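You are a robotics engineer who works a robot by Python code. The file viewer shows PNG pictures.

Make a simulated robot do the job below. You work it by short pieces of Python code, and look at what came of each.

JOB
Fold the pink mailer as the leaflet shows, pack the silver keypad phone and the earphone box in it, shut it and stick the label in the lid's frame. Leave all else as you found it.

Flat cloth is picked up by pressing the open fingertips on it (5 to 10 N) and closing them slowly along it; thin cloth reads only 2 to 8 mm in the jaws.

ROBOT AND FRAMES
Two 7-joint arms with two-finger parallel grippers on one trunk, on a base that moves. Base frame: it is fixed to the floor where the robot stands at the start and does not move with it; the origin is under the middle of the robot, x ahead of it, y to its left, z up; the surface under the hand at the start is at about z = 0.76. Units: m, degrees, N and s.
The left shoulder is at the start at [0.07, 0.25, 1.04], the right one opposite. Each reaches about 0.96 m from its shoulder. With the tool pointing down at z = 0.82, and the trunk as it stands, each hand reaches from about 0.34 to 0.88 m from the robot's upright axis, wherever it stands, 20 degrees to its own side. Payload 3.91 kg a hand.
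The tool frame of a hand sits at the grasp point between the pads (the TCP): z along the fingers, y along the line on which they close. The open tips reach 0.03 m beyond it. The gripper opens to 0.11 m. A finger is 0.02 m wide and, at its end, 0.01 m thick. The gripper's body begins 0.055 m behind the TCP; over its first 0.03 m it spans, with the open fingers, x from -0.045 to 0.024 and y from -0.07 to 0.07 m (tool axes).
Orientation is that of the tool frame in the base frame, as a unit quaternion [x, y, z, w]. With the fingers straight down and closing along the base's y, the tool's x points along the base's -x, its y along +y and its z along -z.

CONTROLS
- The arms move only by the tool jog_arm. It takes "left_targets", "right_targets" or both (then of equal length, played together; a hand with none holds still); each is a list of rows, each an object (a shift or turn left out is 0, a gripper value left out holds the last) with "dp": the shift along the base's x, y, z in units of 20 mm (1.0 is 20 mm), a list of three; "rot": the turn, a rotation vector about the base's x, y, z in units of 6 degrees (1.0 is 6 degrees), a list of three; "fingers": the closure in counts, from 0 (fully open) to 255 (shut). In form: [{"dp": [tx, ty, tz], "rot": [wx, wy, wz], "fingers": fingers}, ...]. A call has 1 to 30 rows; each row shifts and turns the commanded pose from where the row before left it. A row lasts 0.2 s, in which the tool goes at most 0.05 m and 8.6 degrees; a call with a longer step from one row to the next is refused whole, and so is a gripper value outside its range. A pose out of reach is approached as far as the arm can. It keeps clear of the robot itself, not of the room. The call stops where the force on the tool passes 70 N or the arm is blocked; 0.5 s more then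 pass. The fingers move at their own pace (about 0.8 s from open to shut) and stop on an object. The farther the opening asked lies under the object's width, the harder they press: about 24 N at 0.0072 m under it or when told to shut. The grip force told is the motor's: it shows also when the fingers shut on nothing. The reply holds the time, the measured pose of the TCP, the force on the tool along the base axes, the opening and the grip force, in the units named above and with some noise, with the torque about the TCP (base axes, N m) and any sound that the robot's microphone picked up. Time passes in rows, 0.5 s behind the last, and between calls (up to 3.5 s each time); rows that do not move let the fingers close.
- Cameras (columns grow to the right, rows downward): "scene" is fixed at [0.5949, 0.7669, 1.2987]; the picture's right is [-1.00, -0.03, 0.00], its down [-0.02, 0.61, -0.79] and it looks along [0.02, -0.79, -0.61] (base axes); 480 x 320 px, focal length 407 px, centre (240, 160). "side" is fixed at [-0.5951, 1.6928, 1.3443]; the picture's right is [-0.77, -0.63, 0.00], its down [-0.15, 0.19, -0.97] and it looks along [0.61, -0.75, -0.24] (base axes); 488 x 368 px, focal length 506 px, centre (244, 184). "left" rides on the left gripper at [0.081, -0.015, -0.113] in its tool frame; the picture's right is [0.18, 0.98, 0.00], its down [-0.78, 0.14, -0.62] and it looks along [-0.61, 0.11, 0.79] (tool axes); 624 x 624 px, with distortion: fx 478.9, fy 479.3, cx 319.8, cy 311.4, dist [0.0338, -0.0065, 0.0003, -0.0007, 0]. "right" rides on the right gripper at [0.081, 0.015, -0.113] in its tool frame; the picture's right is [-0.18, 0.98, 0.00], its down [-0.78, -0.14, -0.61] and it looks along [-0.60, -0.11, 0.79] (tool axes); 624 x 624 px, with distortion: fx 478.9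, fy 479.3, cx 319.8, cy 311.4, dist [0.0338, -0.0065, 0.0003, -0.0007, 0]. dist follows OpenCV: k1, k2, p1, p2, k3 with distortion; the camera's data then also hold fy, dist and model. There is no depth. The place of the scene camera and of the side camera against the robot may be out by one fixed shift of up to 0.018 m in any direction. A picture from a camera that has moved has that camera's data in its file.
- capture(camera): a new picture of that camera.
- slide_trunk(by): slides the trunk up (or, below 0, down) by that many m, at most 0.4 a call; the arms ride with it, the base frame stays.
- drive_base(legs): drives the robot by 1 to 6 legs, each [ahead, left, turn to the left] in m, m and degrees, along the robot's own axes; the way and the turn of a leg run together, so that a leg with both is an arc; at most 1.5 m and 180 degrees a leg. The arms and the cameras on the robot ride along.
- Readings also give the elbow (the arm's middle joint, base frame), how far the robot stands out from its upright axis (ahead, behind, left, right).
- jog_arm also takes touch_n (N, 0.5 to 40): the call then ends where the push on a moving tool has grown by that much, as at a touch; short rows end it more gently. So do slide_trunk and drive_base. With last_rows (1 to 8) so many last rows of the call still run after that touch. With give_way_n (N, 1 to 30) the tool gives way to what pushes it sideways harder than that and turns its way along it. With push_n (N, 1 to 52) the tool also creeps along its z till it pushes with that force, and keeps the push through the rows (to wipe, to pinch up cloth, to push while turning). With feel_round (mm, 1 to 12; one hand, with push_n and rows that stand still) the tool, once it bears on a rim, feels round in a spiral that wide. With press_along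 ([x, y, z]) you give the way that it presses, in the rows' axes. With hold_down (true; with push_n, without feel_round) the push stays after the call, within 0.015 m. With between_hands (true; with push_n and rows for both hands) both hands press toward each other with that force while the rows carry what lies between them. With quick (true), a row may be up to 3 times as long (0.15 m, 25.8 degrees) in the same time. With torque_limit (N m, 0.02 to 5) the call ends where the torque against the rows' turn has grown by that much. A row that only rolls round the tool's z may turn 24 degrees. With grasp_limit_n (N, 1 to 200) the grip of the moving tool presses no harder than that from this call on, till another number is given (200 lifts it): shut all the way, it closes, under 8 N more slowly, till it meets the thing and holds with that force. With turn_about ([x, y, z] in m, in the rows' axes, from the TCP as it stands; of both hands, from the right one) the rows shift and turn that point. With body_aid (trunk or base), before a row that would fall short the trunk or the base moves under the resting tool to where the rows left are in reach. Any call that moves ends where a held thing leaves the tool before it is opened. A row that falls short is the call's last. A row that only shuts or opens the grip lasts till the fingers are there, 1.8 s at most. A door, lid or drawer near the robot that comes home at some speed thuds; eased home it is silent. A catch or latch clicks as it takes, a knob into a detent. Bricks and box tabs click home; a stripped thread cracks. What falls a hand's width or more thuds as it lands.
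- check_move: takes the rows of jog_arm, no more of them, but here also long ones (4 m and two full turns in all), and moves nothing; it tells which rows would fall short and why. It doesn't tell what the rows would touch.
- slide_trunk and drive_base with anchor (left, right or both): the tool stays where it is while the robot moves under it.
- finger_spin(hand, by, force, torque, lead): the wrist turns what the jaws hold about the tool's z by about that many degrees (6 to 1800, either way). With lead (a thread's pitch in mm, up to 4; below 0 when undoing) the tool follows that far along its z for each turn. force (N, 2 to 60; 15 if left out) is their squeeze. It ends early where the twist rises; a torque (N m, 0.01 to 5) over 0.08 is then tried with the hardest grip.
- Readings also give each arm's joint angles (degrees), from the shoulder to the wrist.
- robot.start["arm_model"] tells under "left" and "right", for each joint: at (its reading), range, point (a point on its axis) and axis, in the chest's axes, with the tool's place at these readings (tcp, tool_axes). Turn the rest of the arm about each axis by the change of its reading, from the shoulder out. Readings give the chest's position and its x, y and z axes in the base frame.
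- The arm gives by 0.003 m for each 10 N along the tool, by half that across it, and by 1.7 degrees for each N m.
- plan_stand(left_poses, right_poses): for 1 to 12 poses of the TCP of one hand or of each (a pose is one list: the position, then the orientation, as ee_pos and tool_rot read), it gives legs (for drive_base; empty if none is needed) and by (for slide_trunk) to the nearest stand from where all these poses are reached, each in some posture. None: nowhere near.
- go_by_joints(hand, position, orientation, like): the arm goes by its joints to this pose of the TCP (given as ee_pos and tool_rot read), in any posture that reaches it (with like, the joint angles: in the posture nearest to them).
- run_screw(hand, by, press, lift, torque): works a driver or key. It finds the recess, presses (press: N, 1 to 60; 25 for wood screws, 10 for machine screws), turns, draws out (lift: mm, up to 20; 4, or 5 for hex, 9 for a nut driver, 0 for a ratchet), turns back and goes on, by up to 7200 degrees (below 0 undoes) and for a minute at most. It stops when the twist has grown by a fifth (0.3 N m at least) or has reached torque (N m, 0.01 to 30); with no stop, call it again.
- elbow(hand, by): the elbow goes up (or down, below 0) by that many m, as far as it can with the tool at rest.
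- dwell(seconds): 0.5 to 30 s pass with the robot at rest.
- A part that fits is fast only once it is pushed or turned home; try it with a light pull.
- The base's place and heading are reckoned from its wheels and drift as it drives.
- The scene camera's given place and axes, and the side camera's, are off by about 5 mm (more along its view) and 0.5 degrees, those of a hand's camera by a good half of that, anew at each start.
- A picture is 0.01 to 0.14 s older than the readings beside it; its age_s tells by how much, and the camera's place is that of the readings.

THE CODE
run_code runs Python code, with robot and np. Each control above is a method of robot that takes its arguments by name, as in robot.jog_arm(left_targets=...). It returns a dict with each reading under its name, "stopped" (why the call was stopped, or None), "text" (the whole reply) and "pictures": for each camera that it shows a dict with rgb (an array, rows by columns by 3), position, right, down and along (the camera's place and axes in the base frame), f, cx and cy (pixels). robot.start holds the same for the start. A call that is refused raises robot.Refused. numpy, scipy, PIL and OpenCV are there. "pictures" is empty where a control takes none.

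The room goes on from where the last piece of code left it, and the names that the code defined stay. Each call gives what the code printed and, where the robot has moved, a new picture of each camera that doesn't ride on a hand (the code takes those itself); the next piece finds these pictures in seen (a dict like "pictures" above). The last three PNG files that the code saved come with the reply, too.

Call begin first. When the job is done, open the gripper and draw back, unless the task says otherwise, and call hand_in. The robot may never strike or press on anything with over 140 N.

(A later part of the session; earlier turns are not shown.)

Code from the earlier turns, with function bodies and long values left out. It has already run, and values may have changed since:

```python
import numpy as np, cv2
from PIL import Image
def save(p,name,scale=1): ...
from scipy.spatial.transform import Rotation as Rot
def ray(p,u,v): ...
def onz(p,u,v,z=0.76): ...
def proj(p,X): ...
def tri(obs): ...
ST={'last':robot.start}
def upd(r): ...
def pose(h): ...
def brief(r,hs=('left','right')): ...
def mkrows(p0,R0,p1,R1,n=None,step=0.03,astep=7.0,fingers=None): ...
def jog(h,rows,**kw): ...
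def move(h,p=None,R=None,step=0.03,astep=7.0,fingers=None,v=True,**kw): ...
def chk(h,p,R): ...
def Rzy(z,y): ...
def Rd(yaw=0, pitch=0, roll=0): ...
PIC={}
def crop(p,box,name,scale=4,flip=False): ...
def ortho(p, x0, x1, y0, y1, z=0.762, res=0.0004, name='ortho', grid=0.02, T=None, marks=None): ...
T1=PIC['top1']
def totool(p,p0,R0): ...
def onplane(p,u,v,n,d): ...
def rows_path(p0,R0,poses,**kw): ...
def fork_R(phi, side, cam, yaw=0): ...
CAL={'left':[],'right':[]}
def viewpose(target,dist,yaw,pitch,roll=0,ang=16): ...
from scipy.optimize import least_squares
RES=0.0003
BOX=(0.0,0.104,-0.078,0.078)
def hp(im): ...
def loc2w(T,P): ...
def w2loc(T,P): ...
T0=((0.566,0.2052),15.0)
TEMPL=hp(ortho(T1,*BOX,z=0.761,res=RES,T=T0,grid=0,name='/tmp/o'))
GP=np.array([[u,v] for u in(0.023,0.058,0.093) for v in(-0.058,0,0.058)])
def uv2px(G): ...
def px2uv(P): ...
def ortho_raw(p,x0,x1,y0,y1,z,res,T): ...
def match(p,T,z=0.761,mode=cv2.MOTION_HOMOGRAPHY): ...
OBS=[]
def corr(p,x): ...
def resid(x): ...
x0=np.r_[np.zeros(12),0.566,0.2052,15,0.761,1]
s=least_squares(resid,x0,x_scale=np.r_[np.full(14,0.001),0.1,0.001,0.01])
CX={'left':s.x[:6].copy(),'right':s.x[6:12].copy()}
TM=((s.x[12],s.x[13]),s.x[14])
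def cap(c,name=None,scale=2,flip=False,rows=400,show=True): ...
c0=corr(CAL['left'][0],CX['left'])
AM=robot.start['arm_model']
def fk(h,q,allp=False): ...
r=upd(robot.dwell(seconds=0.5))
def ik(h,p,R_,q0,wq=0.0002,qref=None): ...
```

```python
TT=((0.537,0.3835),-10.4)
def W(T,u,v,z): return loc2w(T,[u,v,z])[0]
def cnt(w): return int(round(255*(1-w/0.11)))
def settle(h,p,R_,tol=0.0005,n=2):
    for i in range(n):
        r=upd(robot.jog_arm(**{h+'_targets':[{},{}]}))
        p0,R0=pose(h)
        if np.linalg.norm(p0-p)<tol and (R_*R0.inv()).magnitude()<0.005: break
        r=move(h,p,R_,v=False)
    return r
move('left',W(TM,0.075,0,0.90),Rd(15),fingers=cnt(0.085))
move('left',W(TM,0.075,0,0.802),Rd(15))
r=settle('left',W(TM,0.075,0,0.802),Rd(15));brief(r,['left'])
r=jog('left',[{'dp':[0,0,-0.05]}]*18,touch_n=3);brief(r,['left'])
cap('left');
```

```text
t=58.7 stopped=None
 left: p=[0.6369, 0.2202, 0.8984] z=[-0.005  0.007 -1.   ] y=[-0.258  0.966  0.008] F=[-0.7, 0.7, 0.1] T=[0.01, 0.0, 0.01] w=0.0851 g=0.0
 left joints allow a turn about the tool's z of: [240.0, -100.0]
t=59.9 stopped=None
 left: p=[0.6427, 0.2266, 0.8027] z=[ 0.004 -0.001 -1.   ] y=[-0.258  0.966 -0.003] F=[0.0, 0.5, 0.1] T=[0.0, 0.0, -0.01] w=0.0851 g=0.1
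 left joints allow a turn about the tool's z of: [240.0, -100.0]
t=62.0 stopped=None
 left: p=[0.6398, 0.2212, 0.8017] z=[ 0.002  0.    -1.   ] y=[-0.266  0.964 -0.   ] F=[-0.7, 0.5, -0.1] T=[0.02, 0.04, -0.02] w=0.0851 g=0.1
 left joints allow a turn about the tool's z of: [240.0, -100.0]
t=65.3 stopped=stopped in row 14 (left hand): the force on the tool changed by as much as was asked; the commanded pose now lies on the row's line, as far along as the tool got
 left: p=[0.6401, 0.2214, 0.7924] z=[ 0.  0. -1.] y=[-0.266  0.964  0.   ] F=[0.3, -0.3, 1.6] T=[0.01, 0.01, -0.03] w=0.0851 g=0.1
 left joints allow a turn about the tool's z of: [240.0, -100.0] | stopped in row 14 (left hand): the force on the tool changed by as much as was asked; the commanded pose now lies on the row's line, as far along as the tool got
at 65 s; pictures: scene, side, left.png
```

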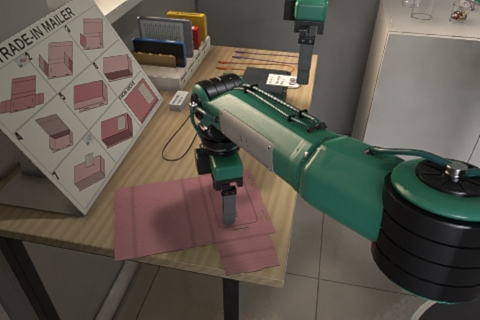

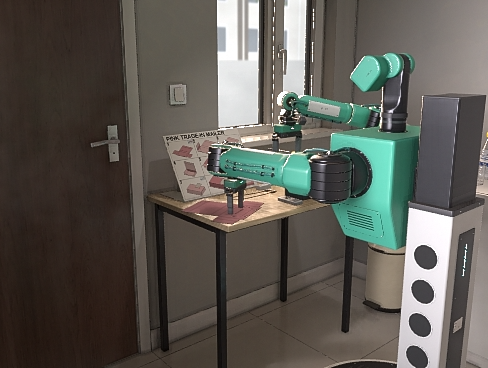

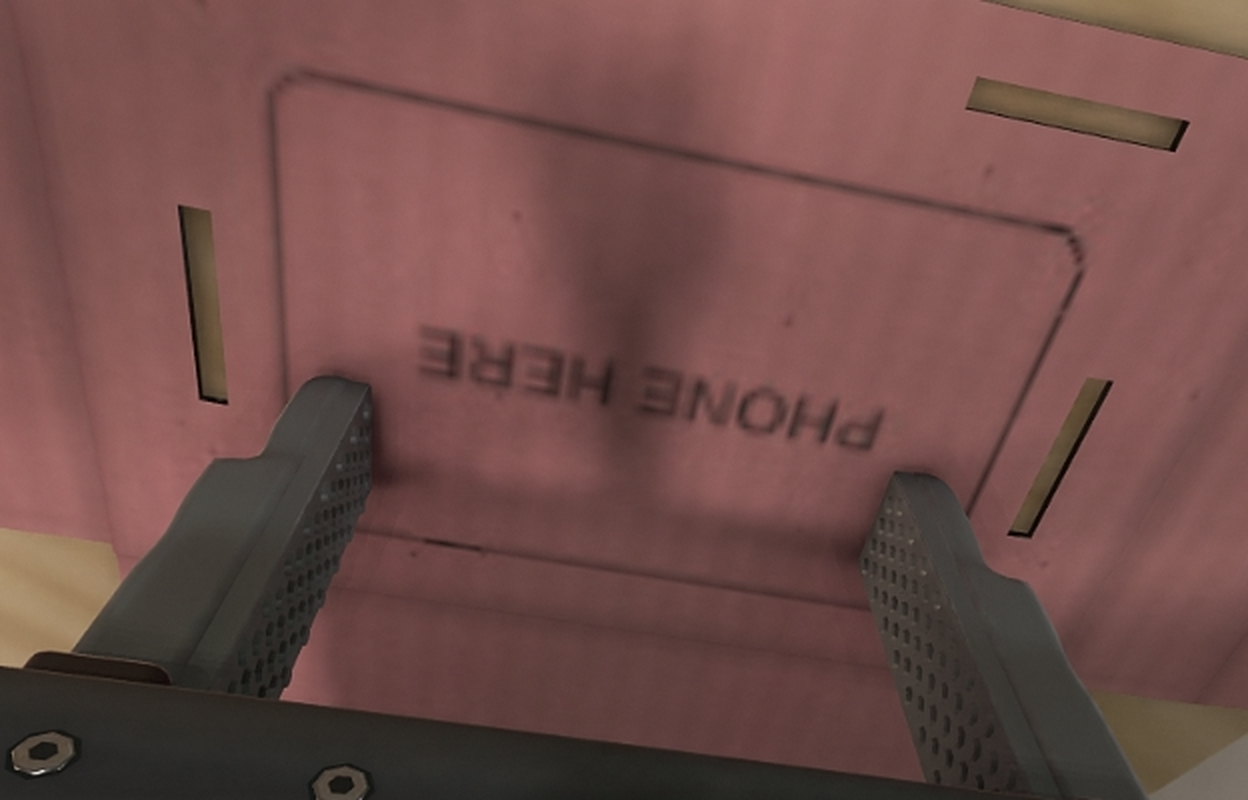

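```python
pa,Ra=pose('left')
pb=W(TT,0.039,-0.125,pa[2]);Rb=Rd(-10.4)
rows=mkrows(pa,Ra,pb,Rb,n=24)
r=jog('left',[{},{},{}]+rows[:8],push_n=5);brief(r,['left'])
cap('left');
```

```text
t=68.0 stopped=None
 left: p=[0.6124, 0.2314, 0.7922] z=[ 0.004  0.002 -1.   ] y=[-0.116  0.993  0.002] F=[1.3, 0.7, 2.7] T=[0.0, -0.01, 0.04] w=0.0851 g=0.0
 left joints allow a turn about the tool's z of: [240.0, -100.0]
at 68 s; pictures: scene, side, left.png
```

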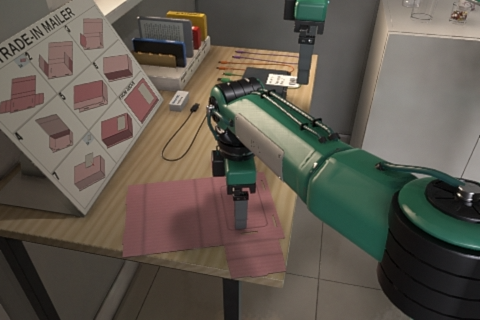

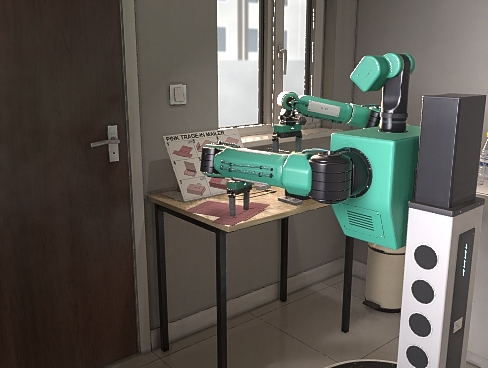

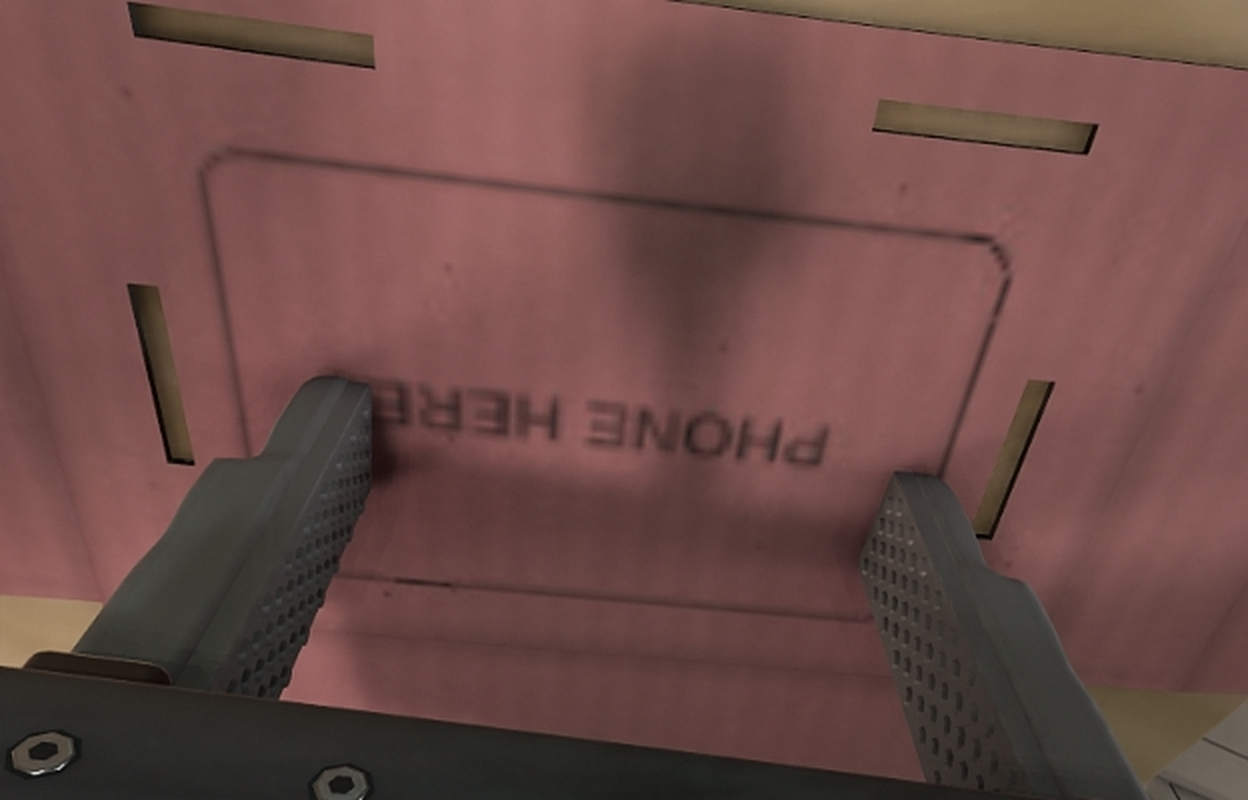

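```python
ZC=0.7617
def locate(p,T,yr=8,v=True):
    best=None;pad=0.02
    B=(BOX[0]-pad,BOX[1]+pad,BOX[2]-pad,BOX[3]+pad)
    def prep(T,B):
        o=ortho_raw(p,*B,ZC,RES,T);f=cv2.GaussianBlur(o.astype(np.float32),(0,0),2)
        m=((f[...,0]>1.25*f[...,2])&(f[...,0]>45)).astype(np.uint8)
        m=cv2.morphologyEx(m,cv2.MORPH_CLOSE,np.ones((9,9),np.uint8))
        m=cv2.erode(m,np.ones((15,15),np.uint8))
        return (np.clip(hp(o),-0.3,0.15)*cv2.GaussianBlur(m.astype(np.float32),(0,0),2)).astype(np.float32),m
    for dy in np.arange(-yr,yr+0.1,1.0):
        c=W(T,0.055,0,0);yaw=T[1]+dy
        o=c[:2]-0.055*np.array([np.cos(np.radians(yaw)),np.sin(np.radians(yaw))]);Tt=(o,yaw)
        im,m=prep(Tt,B)
        res=cv2.matchTemplate(im,TEMPL,cv2.TM_CCOEFF_NORMED);_,mx,_,l=cv2.minMaxLoc(res)
        if best is None or mx>best[0]: best=(mx,(W(Tt,pad-l[1]*RES,pad-l[0]*RES,0)[:2],yaw))
    T=best[1]
    im,m=prep(T,BOX)
    try:
        cc,W2=cv2.findTransformECC(TEMPL,im,np.eye(2,3,dtype=np.float32),cv2.MOTION_EUCLIDEAN,(3,100,1e-6),m,5)
        G=px2uv(uv2px(np.array([[0,0],[0.1,0]]))@W2[:,:2].T+W2[:,2]);X=loc2w(T,np.c_[G,[0,0]])
        T=(X[0,:2],float(np.degrees(np.arctan2(*(X[1]-X[0])[1::-1]))))
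    except Exception as e: cc=-1
    if v: print('mailer',np.round(T[0],4),round(T[1],2),'table frame',w2loc(TT,[*T[0],0])[0,:2],'score',round(best[0],2),round(cc,2))
    return T
p,R_=pose('left')
Tg=((p[0]-0.072,p[1]-0.012),9)
TM=locate(PIC['left'],Tg)
def drag(h,TMnow,Tgoal,frac=1.0,push=8,step=0.003):
    p,R_=pose(h);l=w2loc(TMnow,p)[0]
    pb=W(Tgoal,*l);Rb=Rot.from_euler('z',Tgoal[1]-TMnow[1],degrees=True)*R_
    yaw=np.degrees(np.arctan2(*Rb.apply([-1,0,0])[1::-1]));Rb=Rd(yaw)
    rows=mkrows(p,R_,pb,Rb,step=step,astep=0.8);n=int(round(len(rows)*frac))
    r=jog(h,[{}]*6+rows[:n],push_n=push);brief(r,[h])
    p2,R2=pose(h);dyaw=(R2*R_.inv()).as_rotvec(degrees=True)[2]
    yaw=TMnow[1]+dyaw;o=p2-Rot.from_euler('z',yaw,degrees=True).apply(l)
    return (o[:2],yaw)
TG=(W(TT,-0.036,-0.125,0)[:2],-10.4)
Tg=drag('left',TM,TG,0.6)
TM=locate(cap('left'),Tg);print(Tg)
```

```text
mailer [0.5469 0.2141] 10.71 table frame [ 0.0403 -0.1649] score 0.78 0.86
t=72.8 stopped=None
 left: p=[0.5736, 0.2471, 0.7926] z=[ 0.002 -0.    -1.   ] y=[0.102 0.995 0.   ] F=[2.1, -0.8, 7.5] T=[-0.06, -0.07, 0.03] w=0.085 g=0.1
 left joints allow a turn about the tool's z of: [230.0, -110.0]
mailer [0.5121 0.2338] 2.35 table frame [ 0.0025 -0.1518] score 0.74 0.85
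(array([0.5059, 0.2444]), np.float64(-1.7870723476006116))
at 73 s; pictures: scene, side, left.png
```

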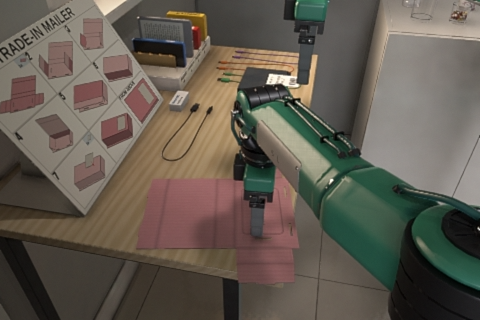

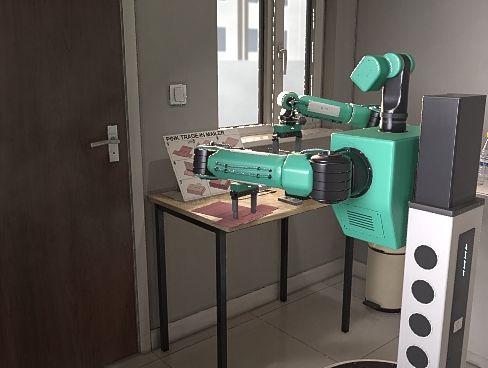

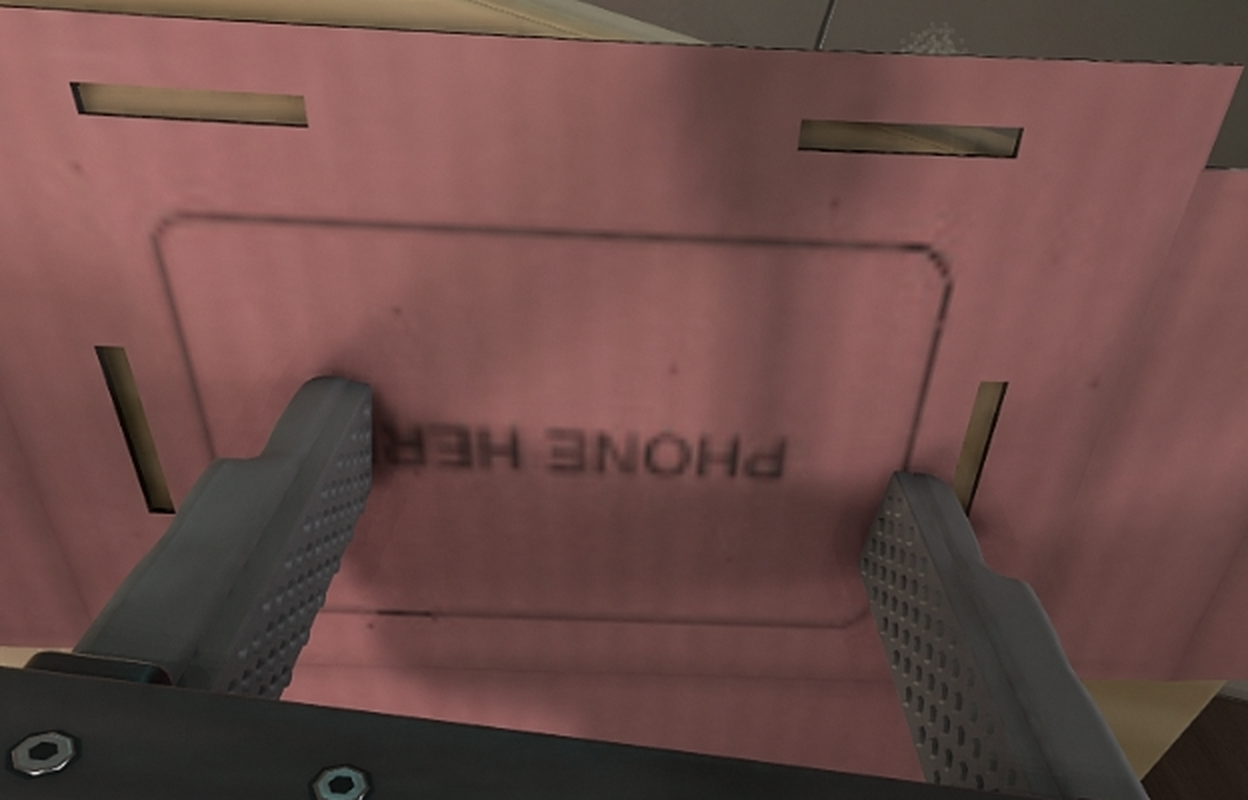

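```python
def seat(h,T,u,v,w=0.085,yaw=None,zup=0.81):
    p,R_=pose(h)
    if p[2]<zup: move(h,[p[0],p[1],zup],v=False)
    R_=Rd(T[1] if yaw is None else yaw)
    move(h,W(T,u,v,max(zup,min(p[2],0.86))),R_,fingers=cnt(w),v=False,step=0.02)
    move(h,W(T,u,v,0.799),R_,v=False,step=0.012)
    settle(h,W(T,u,v,0.799),R_,tol=0.001,n=1)
    r=jog(h,[{'dp':[0,0,-0.05]}]*12,touch_n=3);brief(r,[h]);return r
seat('left',TM,0.092,0)
Tg=drag('left',TM,TG,1.0,push=8)
TM=locate(cap('left'),Tg);print(Tg)
```

```text
t=79.0 stopped=stopped in row 11 (left hand): the force on the tool changed by as much as was asked; the commanded pose now lies on the row's line, as far along as the tool got
 left: p=[0.6045, 0.2398, 0.7924] z=[-0.002 -0.002 -1.   ] y=[-0.046  0.999 -0.002] F=[-1.0, 0.1, 0.7] T=[0.01, 0.0, -0.02] w=0.0851 g=0.1
 left joints allow a turn about the tool's z of: [240.0, -100.0] | stopped in row 11 (left hand): the force on the tool changed by as much as was asked; the commanded pose now lies on the row's line, as far along as the tool got
t=83.7 stopped=None
 left: p=[0.5714, 0.2514, 0.7933] z=[ 0.008 -0.003 -1.   ] y=[ 0.179  0.984 -0.001] F=[4.1, -1.2, 8.5] T=[-0.01, 0.02, 0.07] w=0.085 g=0.0
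 left joints allow a turn about the tool's z of: [230.0, -110.0]
mailer [0.4855 0.2562] -6.09 table frame [-0.0276 -0.1345] score 0.79 0.83
(array([0.48  , 0.2663]), np.float64(-10.616018100330992))
at 84 s; pictures: scene, side, left.png
```

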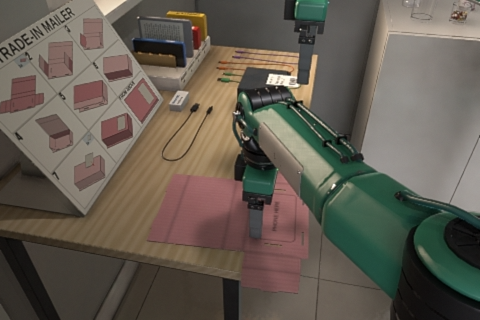

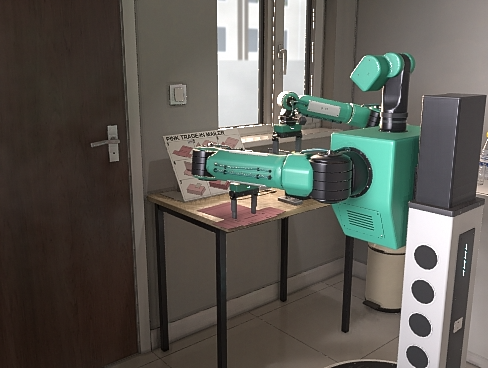

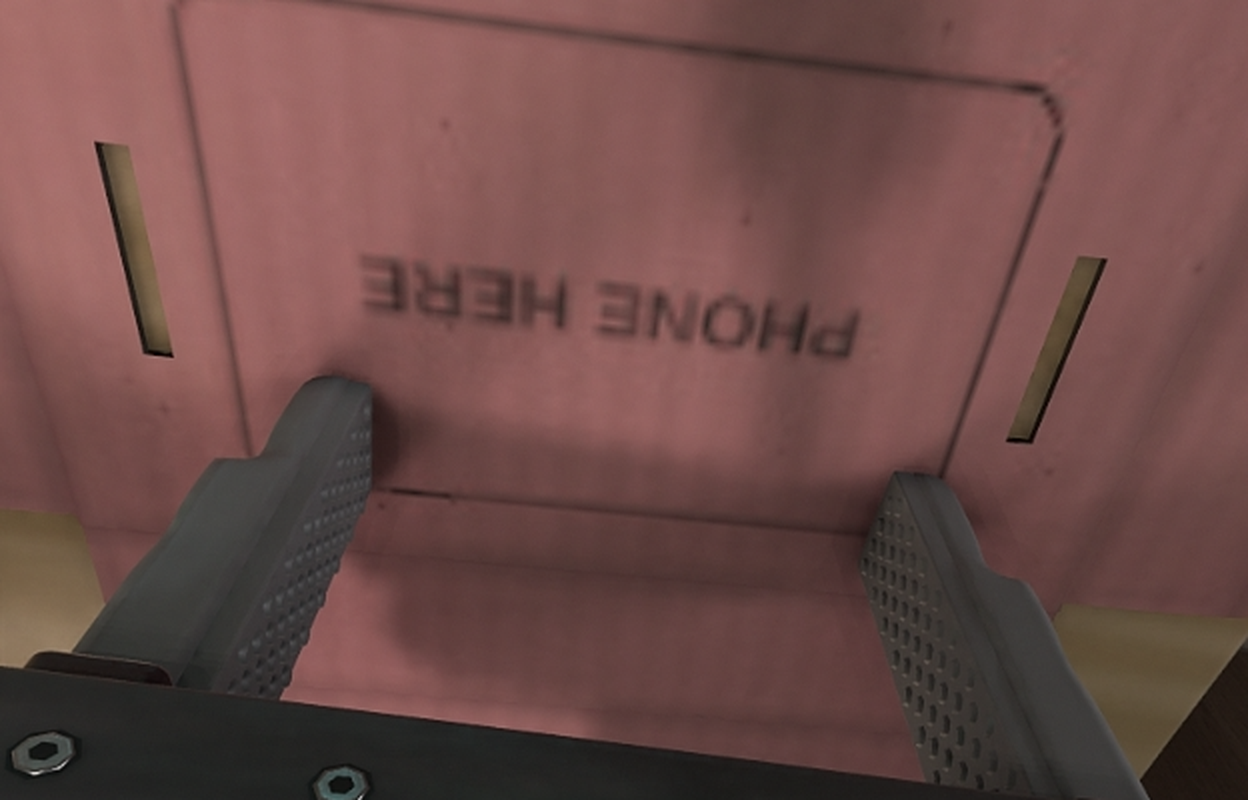

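```python
for k in range(2):
    e=np.array(TG[0])-TM[0]
    Tq=(TM[0]+e*1.25,TM[1]+(TG[1]-TM[1])*1.35)
    Tg=drag('left',TM,Tq,1.0,push=6,step=0.002)
    TM=locate(cap('left'),TG)
    if abs(TM[1]-TG[1])<0.5 and abs(w2loc(TT,[*TM[0],0])[0,0]+0.036)<0.001: break
p,R_=pose('left')
move('left',p+[0,0,0.02],step=0.01)
p,R_=viewpose(W(TM,0.04,0,0.76),0.30,-10.4,-5)
move('left',p,R_);robot.dwell(seconds=0.5)
TM=locate(cap('left'),TM)
ortho(PIC['left'],-0.03,0.16,-0.18,0.18,z=ZC,res=0.00025,T=TM,grid=0.01);
```

```text
t=87.0 stopped=None
 left: p=[0.5607, 0.2573, 0.7924] z=[-0.002  0.    -1.   ] y=[ 0.273  0.962 -0.   ] F=[1.5, -0.7, 5.3] T=[-0.01, -0.09, 0.02] w=0.085 g=0.1
 left joints allow a turn about the tool's z of: [220.0, -110.0]
mailer [0.4782 0.2638] -8.93 table frame [-0.0362 -0.1284] score 0.79 0.83
t=89.3 stopped=None
 left: p=[0.5621, 0.2581, 0.7913] z=[ 0.  0. -1.] y=[0.31  0.951 0.   ] F=[0.3, -1.9, 6.3] T=[-0.03, -0.02, 0.09] w=0.0852 g=0.4
 left joints allow a turn about the tool's z of: [220.0, -120.0]
mailer [0.4798 0.2668] -10.15 table frame [-0.0352 -0.1252] score 0.8 0.84
t=90.2 stopped=None
 left: p=[0.5611, 0.2596, 0.8101] z=[-0.002  0.    -1.   ] y=[ 0.31   0.951 -0.   ] F=[0.0, 0.9, -0.4] T=[0.0, 0.01, -0.04] w=0.0851 g=0.0
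 left joints allow a turn about the tool's z of: [220.0, -120.0]
t=91.7 stopped=None
 left: p=[0.5074, 0.2604, 0.9305] z=[-0.079  0.015 -0.997] y=[0.181 0.983 0.001] F=[-0.6, 0.7, -0.6] T=[-0.04, 0.0, -0.04] w=0.0851 g=0.1
 left joints allow a turn about the tool's z of: [240.0, -110.0]
mailer [0.4785 0.2664] -10.0 table frame [-0.0364 -0.1257] score 0.86 0.92
at 92 s; pictures: scene, side, left.png, ortho.png
```

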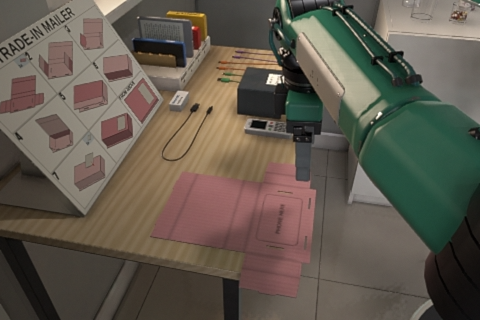

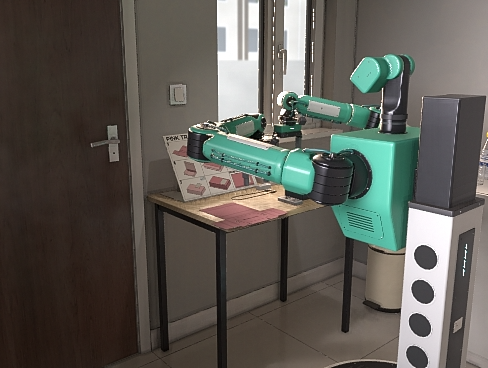

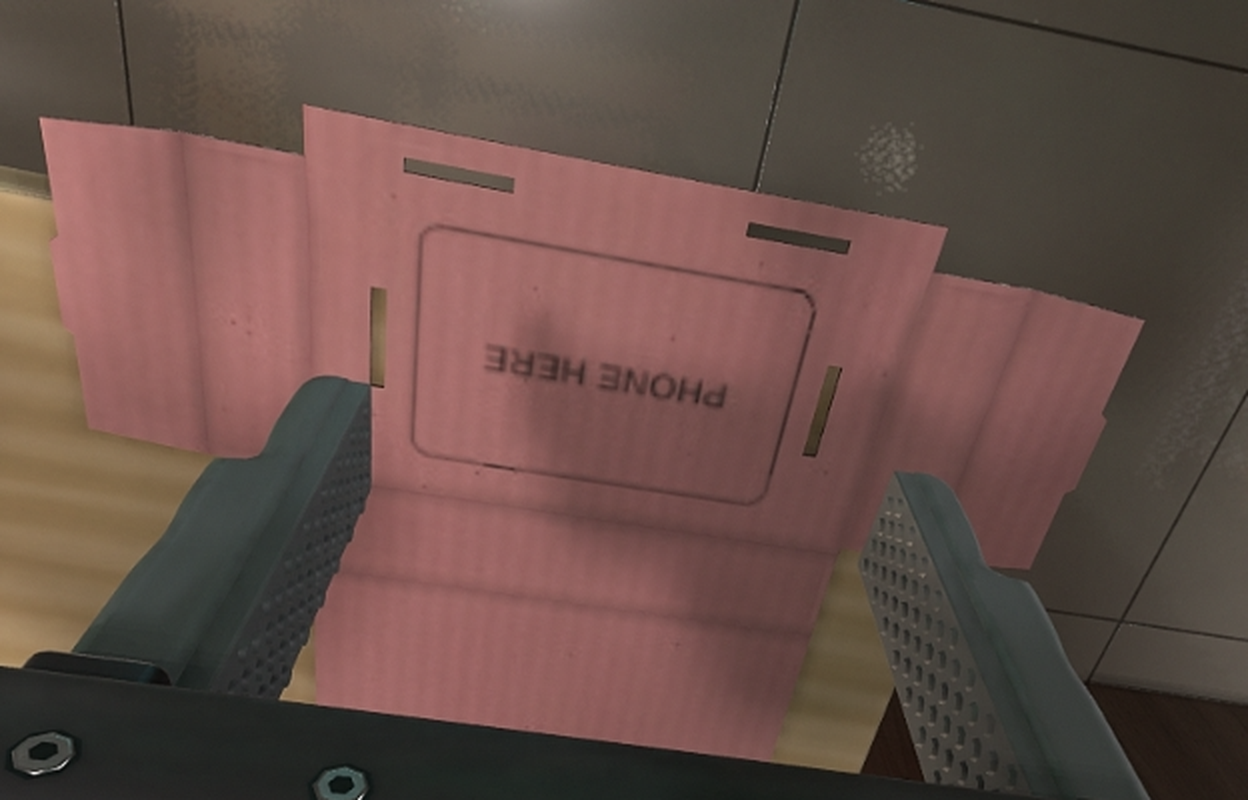

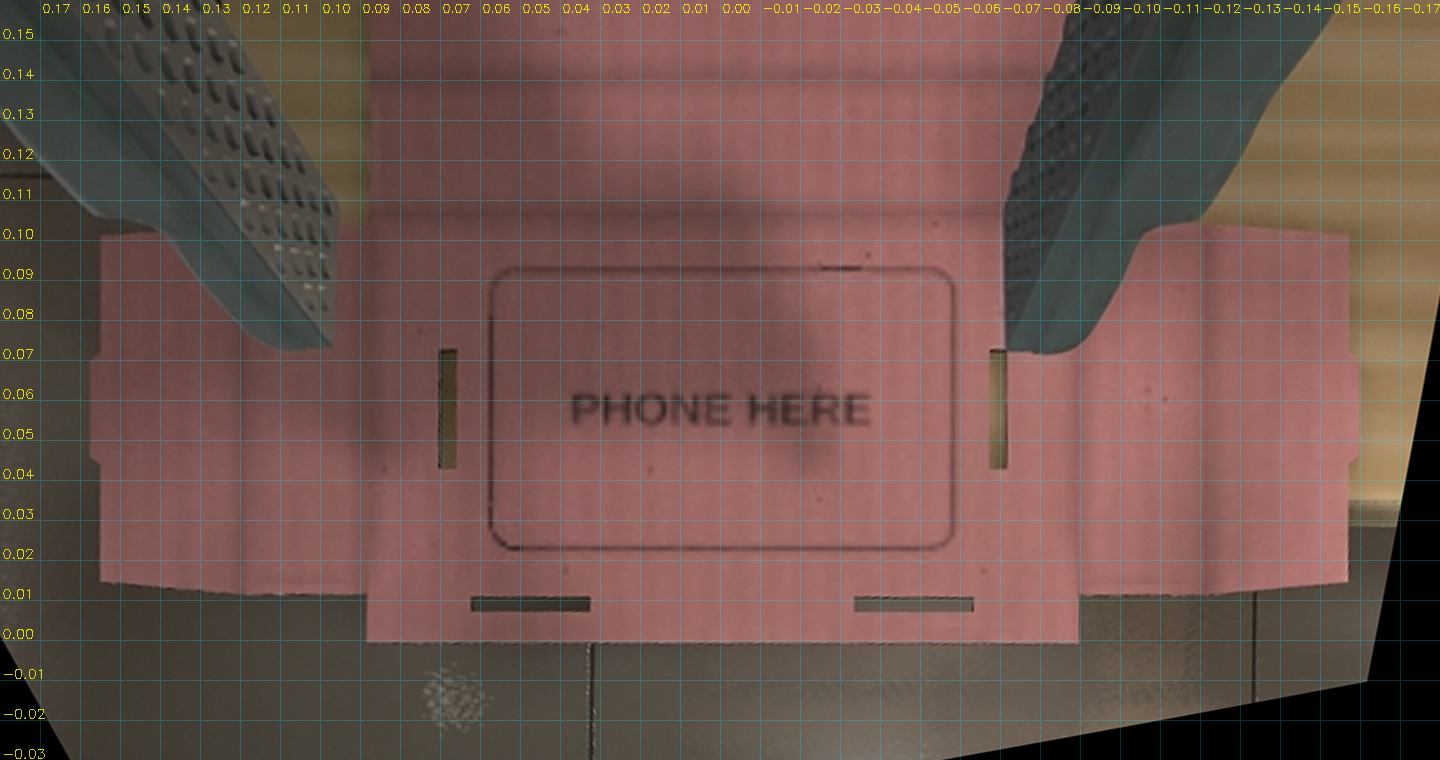

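```python
V0=-0.0007;HW=0.0886;H1=0.0321;L2=0.0353;ZM=0.7610
def fork_pose(T,side,cam,t1,t2,s=0.023,utip=0.030,off=0.0):
    a=H1*np.cos(np.radians(t1));z=H1*np.sin(np.radians(t1));ph=t1+t2
    c,sn=np.cos(np.radians(ph)),np.sin(np.radians(ph))
    a+=s*c-off*sn;z+=s*sn+off*c
    return W(T,utip-0.03,V0+side*(HW+a),ZM+z),fork_R(ph,side,cam,T[1])
rng=np.random.default_rng(0)
def postures(h,P,n=25):
    lo,hi=np.array(AM[h]['range']).T;out=[]
    for k in range(n):
        q,e=ik(h,*P[0],rng.uniform(lo,hi),wq=1e-5)
        if e>0.01: continue
        Q=[q];ok=True
        for p,R_ in P[1:]:
            q,e=ik(h,p,R_,q,wq=1e-4);Q.append(q)
            if e>0.01: ok=False;break
        if ok:
            Q=np.array(Q);out.append((np.min(np.minimum(Q-lo,hi-Q)),Q))
    out.sort(key=lambda x:-x[0]);return out
for h,side in(('left',1),('right',-1)):
    print(h,ST['last'][h+'_joint angles'])
    for cam in(1,-1):
        P=[fork_pose(TM,side,cam,*a) for a in[(0,0),(45,0),(90,0),(90,45),(90,90),(90,125)]]
        o=postures(h,P,14)
        for m,Q in o[:5]: print(h,cam,round(m),np.round(Q[0]),np.round(Q[-1]),fk(h,Q[0],True)[2][3])
```

```text
left [99.3, 18.8, -90.8, 87.5, 102.8, -94.3, 67.8]
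left 1 2 [ 34.  44. -74. 120. -47. -71.   3.] [  92.   16. -140.  119.  -12. -106. -170.] [0.2422 0.8017 0.7947]
left 1 2 [ -11.  -21.    0.  120.   15.  -21. -124.] [  92.   16. -140.  119.  -12. -106. -170.] [-0.0432  0.4354  0.671 ]
left -1 2 [ 15.  36. -50. 120. -50. -57. 170.] [  63.   33. -106.  119.  -35.  -92.  -21.] [0.1601 0.7742 0.7235]
right [100.9, 34.1, -82.8, 92.6, -80.6, 102.5, -119.4]
right 1 23 [ -4.   6. -26. 118. 128.  35. 140.] [ 38.  26. -78. 115. 134.  82. -41.] [-0.0669  0.0469  0.6422]
right 1 3 [ 47.  38. -90. 118. -43. -84.   7.] [  97.    2. -144.  115.    3. -109. -160.] [ 0.1506 -0.1902  0.8181]
right 1 3 [ 41.  38. -83. 118. -46. -80.   3.] [  91.    8. -138.  115.   -5. -109. -169.] [ 0.1272 -0.1848  0.7933]
right 1 2 [ 21.  32. -59. 118. 128.  66. 170.] [  71.   23. -114.  115.  153.  102.  -15.] [ 0.0496 -0.1403  0.7187]
right 1 2 [ 38.  37. -80. 118. -47. -78.   1.] [  91.    9. -137.  115.   -5. -109. -170.] [ 0.1168 -0.1812  0.7826]
right -1 23 [ -6.   1. -22. 118. -50. -31. 134.] [ 35.  25. -74. 115. -48. -79. -44.] [-0.0763  0.0809  0.6418]
right -1 2 [ 21.  32. -59. 118. -52. -66. 170.] [  71.   23. -114.  115.  -27. -102.  -16.] [ 0.0493 -0.1403  0.7186]
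right -1 2 [ 21.  32. -59. 118. -52. -66. 170.] [  71.   23. -114.  115.  -27. -102.  -16.] [ 0.0493 -0.1403  0.7186]
right -1 2 [-12. -21.  -8. 118. -14. -17.  81.] [ 14.  15. -51. 115. -56. -61. -59.] [-0.0866  0.2287  0.6734]
right -1 2 [ 21.  32. -59. 118. -52. -66. 170.] [  71.   23. -114.  115.  -27. -102.  -16.] [ 0.0493 -0.1403  0.7186]
at 92 s; pictures: none, as the robot has not moved
```

```python
def chkpath(h,P,ns):
    p0,R0=pose(h);rows=[]
    for (p1,R1),n in zip(P,ns):
        rows+=mkrows(p0,R0,p1,R1,n=n);p0,R0=np.array(p1),R1
    print(len(rows),robot.check_move(**{h+'_targets':rows})['text'].split('\n')[0])
for cam in(1,-1):
    P=[(W(TM,-0.03,0.15,0.9),fork_R(90 if cam==-1 else 0,1,cam,TM[1])),fork_pose(TM,1,cam,0,0,utip=-0.02)]+[fork_pose(TM,1,cam,*a) for a in[(0,0),(50,0),(100,0),(90,45),(90,90),(90,125)]]
    chkpath('left',P,[6,4,1,3,3,3,3,3])
```

```text
26 every row is in reach
26 every row is in reach
at 92 s; pictures: scene, side
```

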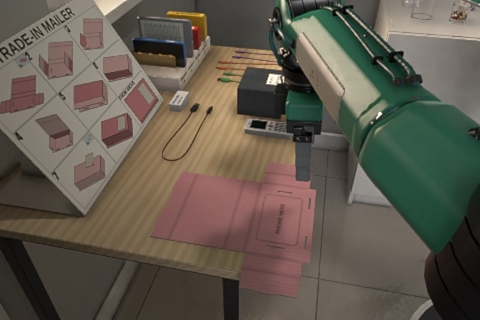

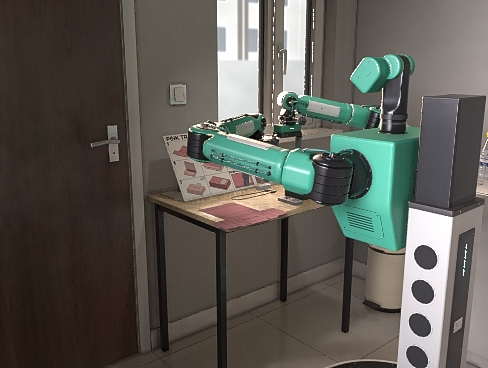

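```python
move('left',W(TM,-0.03,0.15,0.9),fork_R(0,1,1,TM[1]),fingers=cnt(0.02))
p,R_=fork_pose(TM,1,1,0,0,utip=-0.02)
move('left',p,R_,step=0.02);r=settle('left',p,R_);brief(r,['left']);print(p,r['left_joint angles'])
move('right',W(TM,0.075,-0.015,0.90),Rd(TM[1]),fingers=cnt(0.05))
seat('right',TM,0.075,-0.015,w=0.05)
r=jog('right',[{}]*8,push_n=10,hold_down=True);brief(r)
cap('left');TM=locate(cap('right'),TM)
```

```text
t=96.7 stopped=None
 left: p=[0.4768, 0.4198, 0.897] z=[ 0.986 -0.168 -0.003] y=[0.003 0.005 1.   ] F=[-0.4, -0.3, -0.4] T=[0.01, -0.01, -0.02] w=0.0203 g=0.1
 left joints allow a turn about the tool's z of: [210.0, -260.0]
t=98.7 stopped=None
 left: p=[0.4539, 0.4164, 0.7606] z=[ 0.985 -0.173 -0.001] y=[-0.001 -0.006  1.   ] F=[-0.9, 1.2, -1.0] T=[0.0, 0.01, -0.03] w=0.0203 g=0.1
 left joints allow a turn about the tool's z of: [210.0, -260.0]
t=100.9 stopped=None
 left: p=[0.4541, 0.4158, 0.7614] z=[ 0.985 -0.172 -0.001] y=[0.001 0.003 1.   ] F=[-0.2, -0.3, -0.6] T=[-0.03, 0.0, 0.03] w=0.0203 g=0.0
 left joints allow a turn about the tool's z of: [210.0, -260.0]
[0.4541 0.4159 0.761 ] [73.4, 39.4, -126.2, 126.4, -37.4, -99.9, 26.8]
t=103.4 stopped=None
 right: p=[0.5518, 0.2373, 0.9036] z=[ 0.002 -0.004 -1.   ] y=[ 0.169  0.986 -0.004] F=[0.0, 0.6, -0.6] T=[0.02, 0.0, 0.02] w=0.0499 g=0.0
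 right joints allow a turn about the tool's z of: [290.0, -50.0]
t=109.4 stopped=stopped in row 10 (right hand): the force on the tool changed by as much as was asked; the commanded pose now lies on the row's line, as far along as the tool got
 right: p=[0.5503, 0.2366, 0.7921] z=[-0.002 -0.002 -1.   ] y=[ 0.175  0.985 -0.002] F=[1.1, -0.8, 0.4] T=[0.02, -0.01, 0.01] w=0.0499 g=0.4
 right joints allow a turn about the tool's z of: [300.0, -50.0] | stopped in row 10 (right hand): the force on the tool changed by as much as was asked; the commanded pose now lies on the row's line, as far along as the tool got
t=111.1 stopped=None
 left: p=[0.4539, 0.4161, 0.7613] z=[ 0.985 -0.173  0.   ] y=[0.    0.002 1.   ] F=[-0.2, -0.7, -0.3] T=[0.03, 0.04, -0.01] w=0.0203 g=0.0
 right: p=[0.5502, 0.2367, 0.7919] z=[ 0.  0. -1.] y=[0.175 0.985 0.   ] F=[-1.0, -0.3, 10.2] T=[-0.02, 0.07, -0.03] w=0.0498 g=0.1
 right joints allow a turn about the tool's z of: [300.0, -50.0]
mailer [0.4789 0.2659] -10.06 table frame [-0.0359 -0.1262] score 0.77 0.81
at 111 s; pictures: scene, side, left.png, right.png
```

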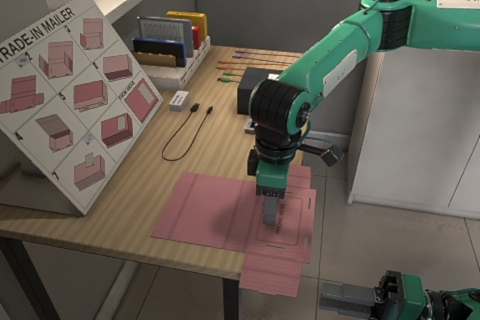

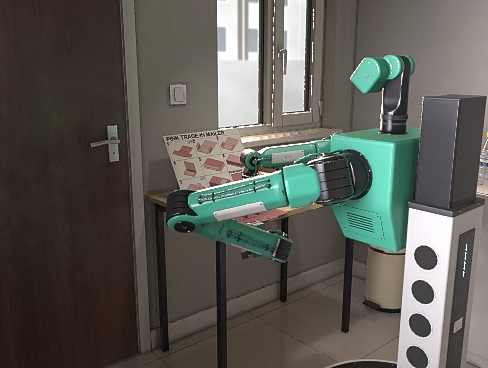

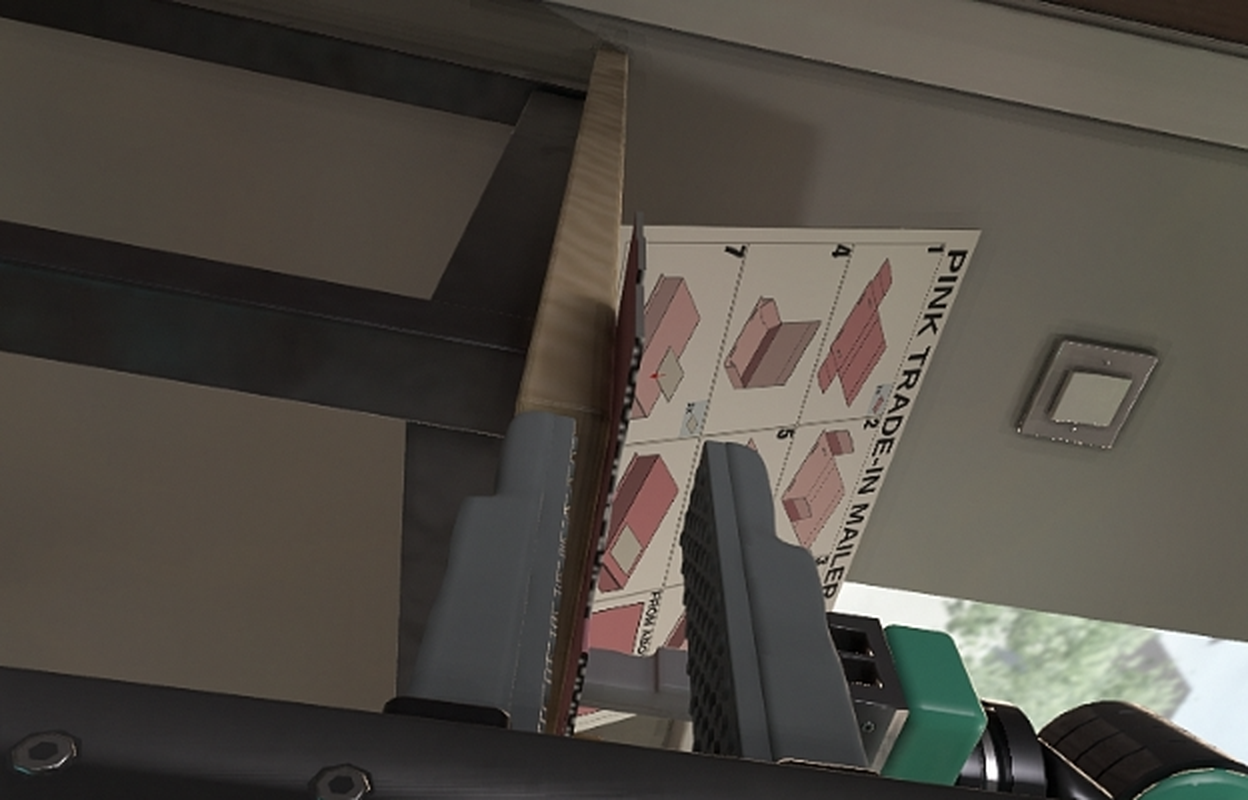

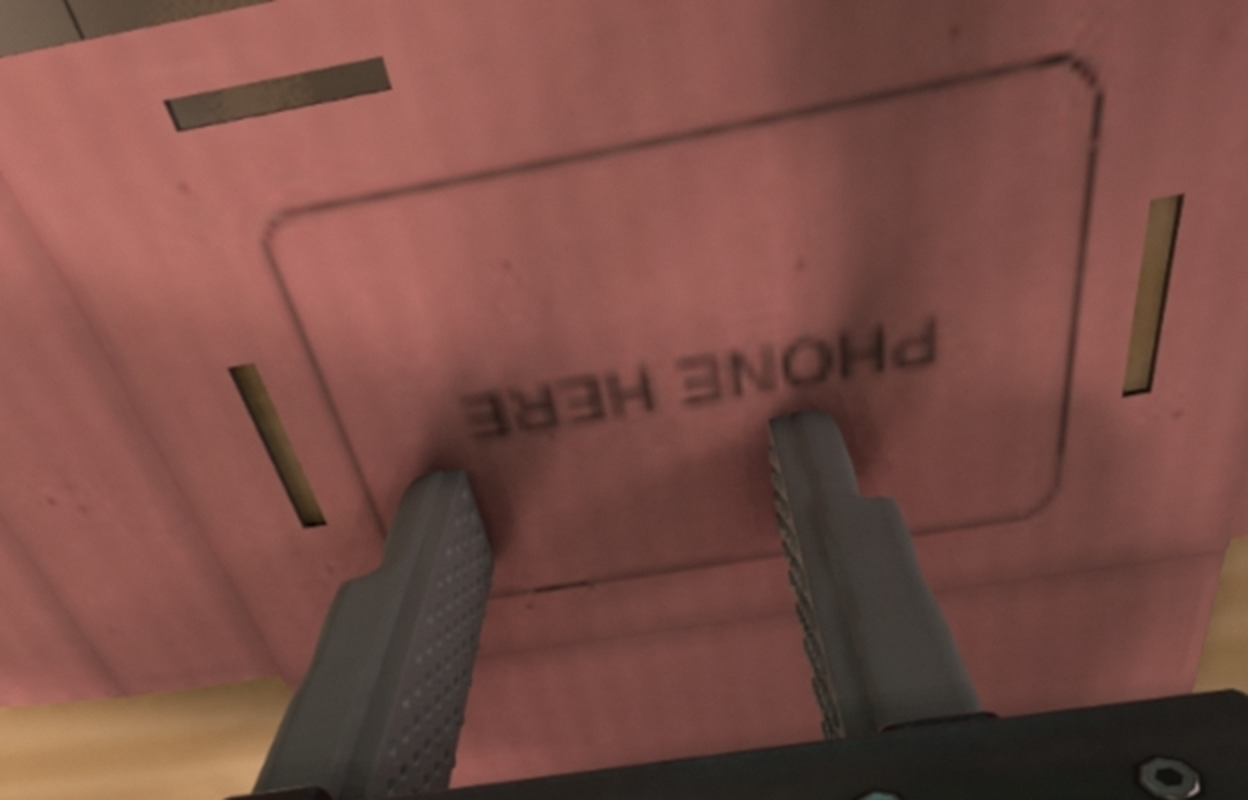

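```python
UT=0.032
p,R_=fork_pose(TM,1,1,0,0,utip=UT)
r=move('left',p,R_,step=0.005,touch_n=4)
r=settle('left',p,R_)
r=jog('left',[{'fingers':cnt(0.004)},{},{},{}]);brief(r,['left'])
def run_path(h,P,tail=3,**kw):
    # P[0] is the pose that is commanded now
    rows=rows_path(np.array(P[0][0]),P[0][1],P[1:],n=1)+[{}]*tail
    r=jog(h,rows,**kw);brief(r);print('  off by',np.round((np.array(r[h+'_ee_pos'])-P[-1][0])*1000,1),np.round((pose(h)[1]*P[-1][1].inv()).as_rotvec(degrees=True),1));return r
def fpath(side,cam,a,b,n,**kw):
    return [fork_pose(TM,side,cam,*(np.array(a)+(np.array(b)-np.array(a))*k/n),utip=UT,**kw) for k in range(n+1)]
r=run_path('left',fpath(1,1,(0,0),(45,0),15))
cap('left');
```

```text
t=113.7 stopped=None
 left: p=[0.5059, 0.406, 0.7604] z=[ 0.985 -0.173  0.   ] y=[0.    0.002 1.   ] F=[-0.8, 0.5, 0.8] T=[-0.02, 0.01, 0.03] w=0.0203 g=0.0
 left joints allow a turn about the tool's z of: [220.0, -260.0]
t=115.3 stopped=None
 left: p=[0.5052, 0.4075, 0.7619] z=[ 0.985 -0.174 -0.001] y=[0.001 0.005 1.   ] F=[-0.4, -0.2, 1.1] T=[0.01, -0.03, 0.03] w=0.0039 g=0.1
 left joints allow a turn about the tool's z of: [220.0, -260.0]
t=119.5 stopped=None
 left: p=[0.5032, 0.3904, 0.7997] z=[ 0.985 -0.17   0.002] y=[-0.121 -0.696  0.708] F=[1.0, 1.7, -0.3] T=[0.0, -0.01, 0.05] w=0.0043 g=0.3
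 right: p=[0.5503, 0.2367, 0.7919] z=[ 0.  0. -1.] y=[0.175 0.985 0.   ] F=[-1.6, 0.2, 9.7] T=[-0.02, 0.03, -0.02] w=0.0495 g=0.1
 left joints allow a turn about the tool's z of: [170.0, -300.0]
  off by [ 0.2 -0.  -0.3] [-0.1 -0.1  0.3]
at 120 s; pictures: scene, side, left.png
```

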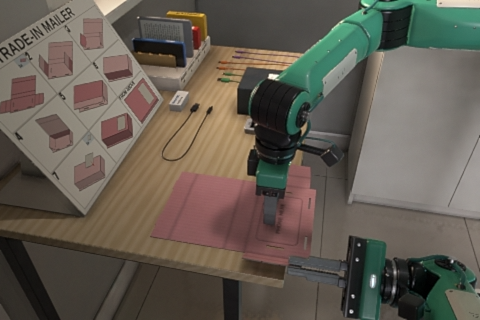

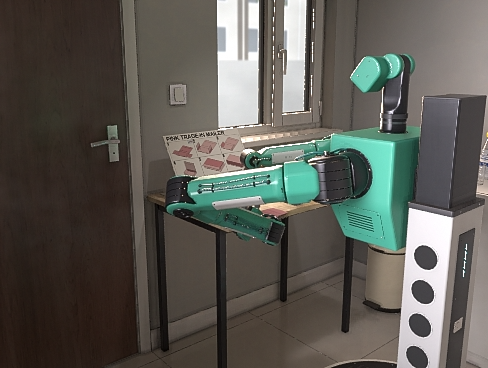

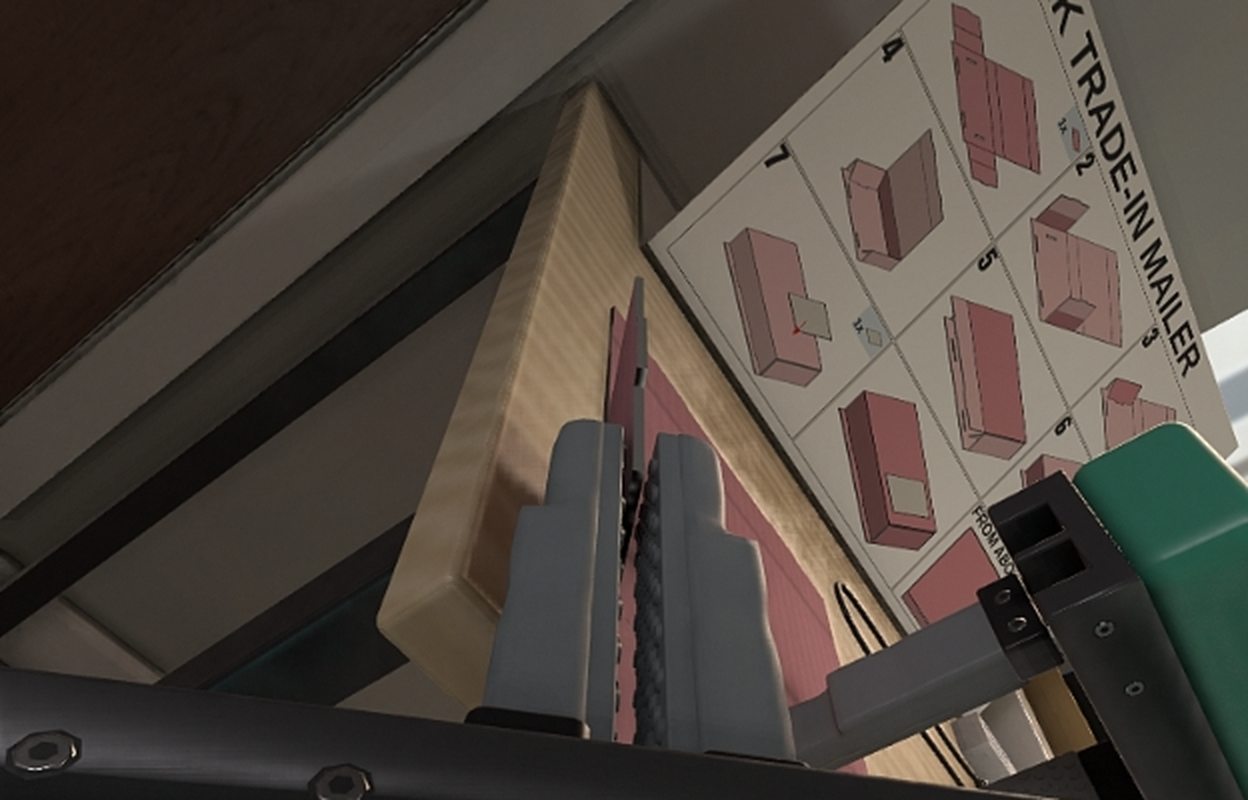

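```python
r=run_path('left',fpath(1,1,(45,0),(100,0),18),tail=6)
cap('left','a')
r=jog('left',[{'fingers':cnt(0.045)},{},{},{}]);brief(r,['left'])
cap('left','b');cap('right');
```

```text
t=124.6 stopped=None
 left: p=[0.4953, 0.3417, 0.8161] z=[ 0.985 -0.17   0.   ] y=[-0.167 -0.972 -0.164] F=[0.7, -0.2, 0.3] T=[0.02, -0.02, 0.04] w=0.0038 g=0.5
 right: p=[0.5504, 0.2367, 0.7919] z=[ 0.  0. -1.] y=[0.175 0.985 0.   ] F=[-0.7, 1.3, 10.4] T=[-0.03, 0.05, 0.01] w=0.0496 g=0.1
 left joints allow a turn about the tool's z of: [120.0, -340.0]
  off by [ 0.8 -0.9  0.8] [-0.5  0.1  0.3]
t=126.0 stopped=None
 left: p=[0.4935, 0.3418, 0.8162] z=[ 0.985 -0.172 -0.002] y=[-0.17  -0.97  -0.172] F=[-0.7, 0.5, 0.1] T=[-0.01, 0.01, 0.01] w=0.0454 g=0.3
 left joints allow a turn about the tool's z of: [120.0, -340.0]
at 126 s; pictures: scene, side, a.png, b.png, right.png
```

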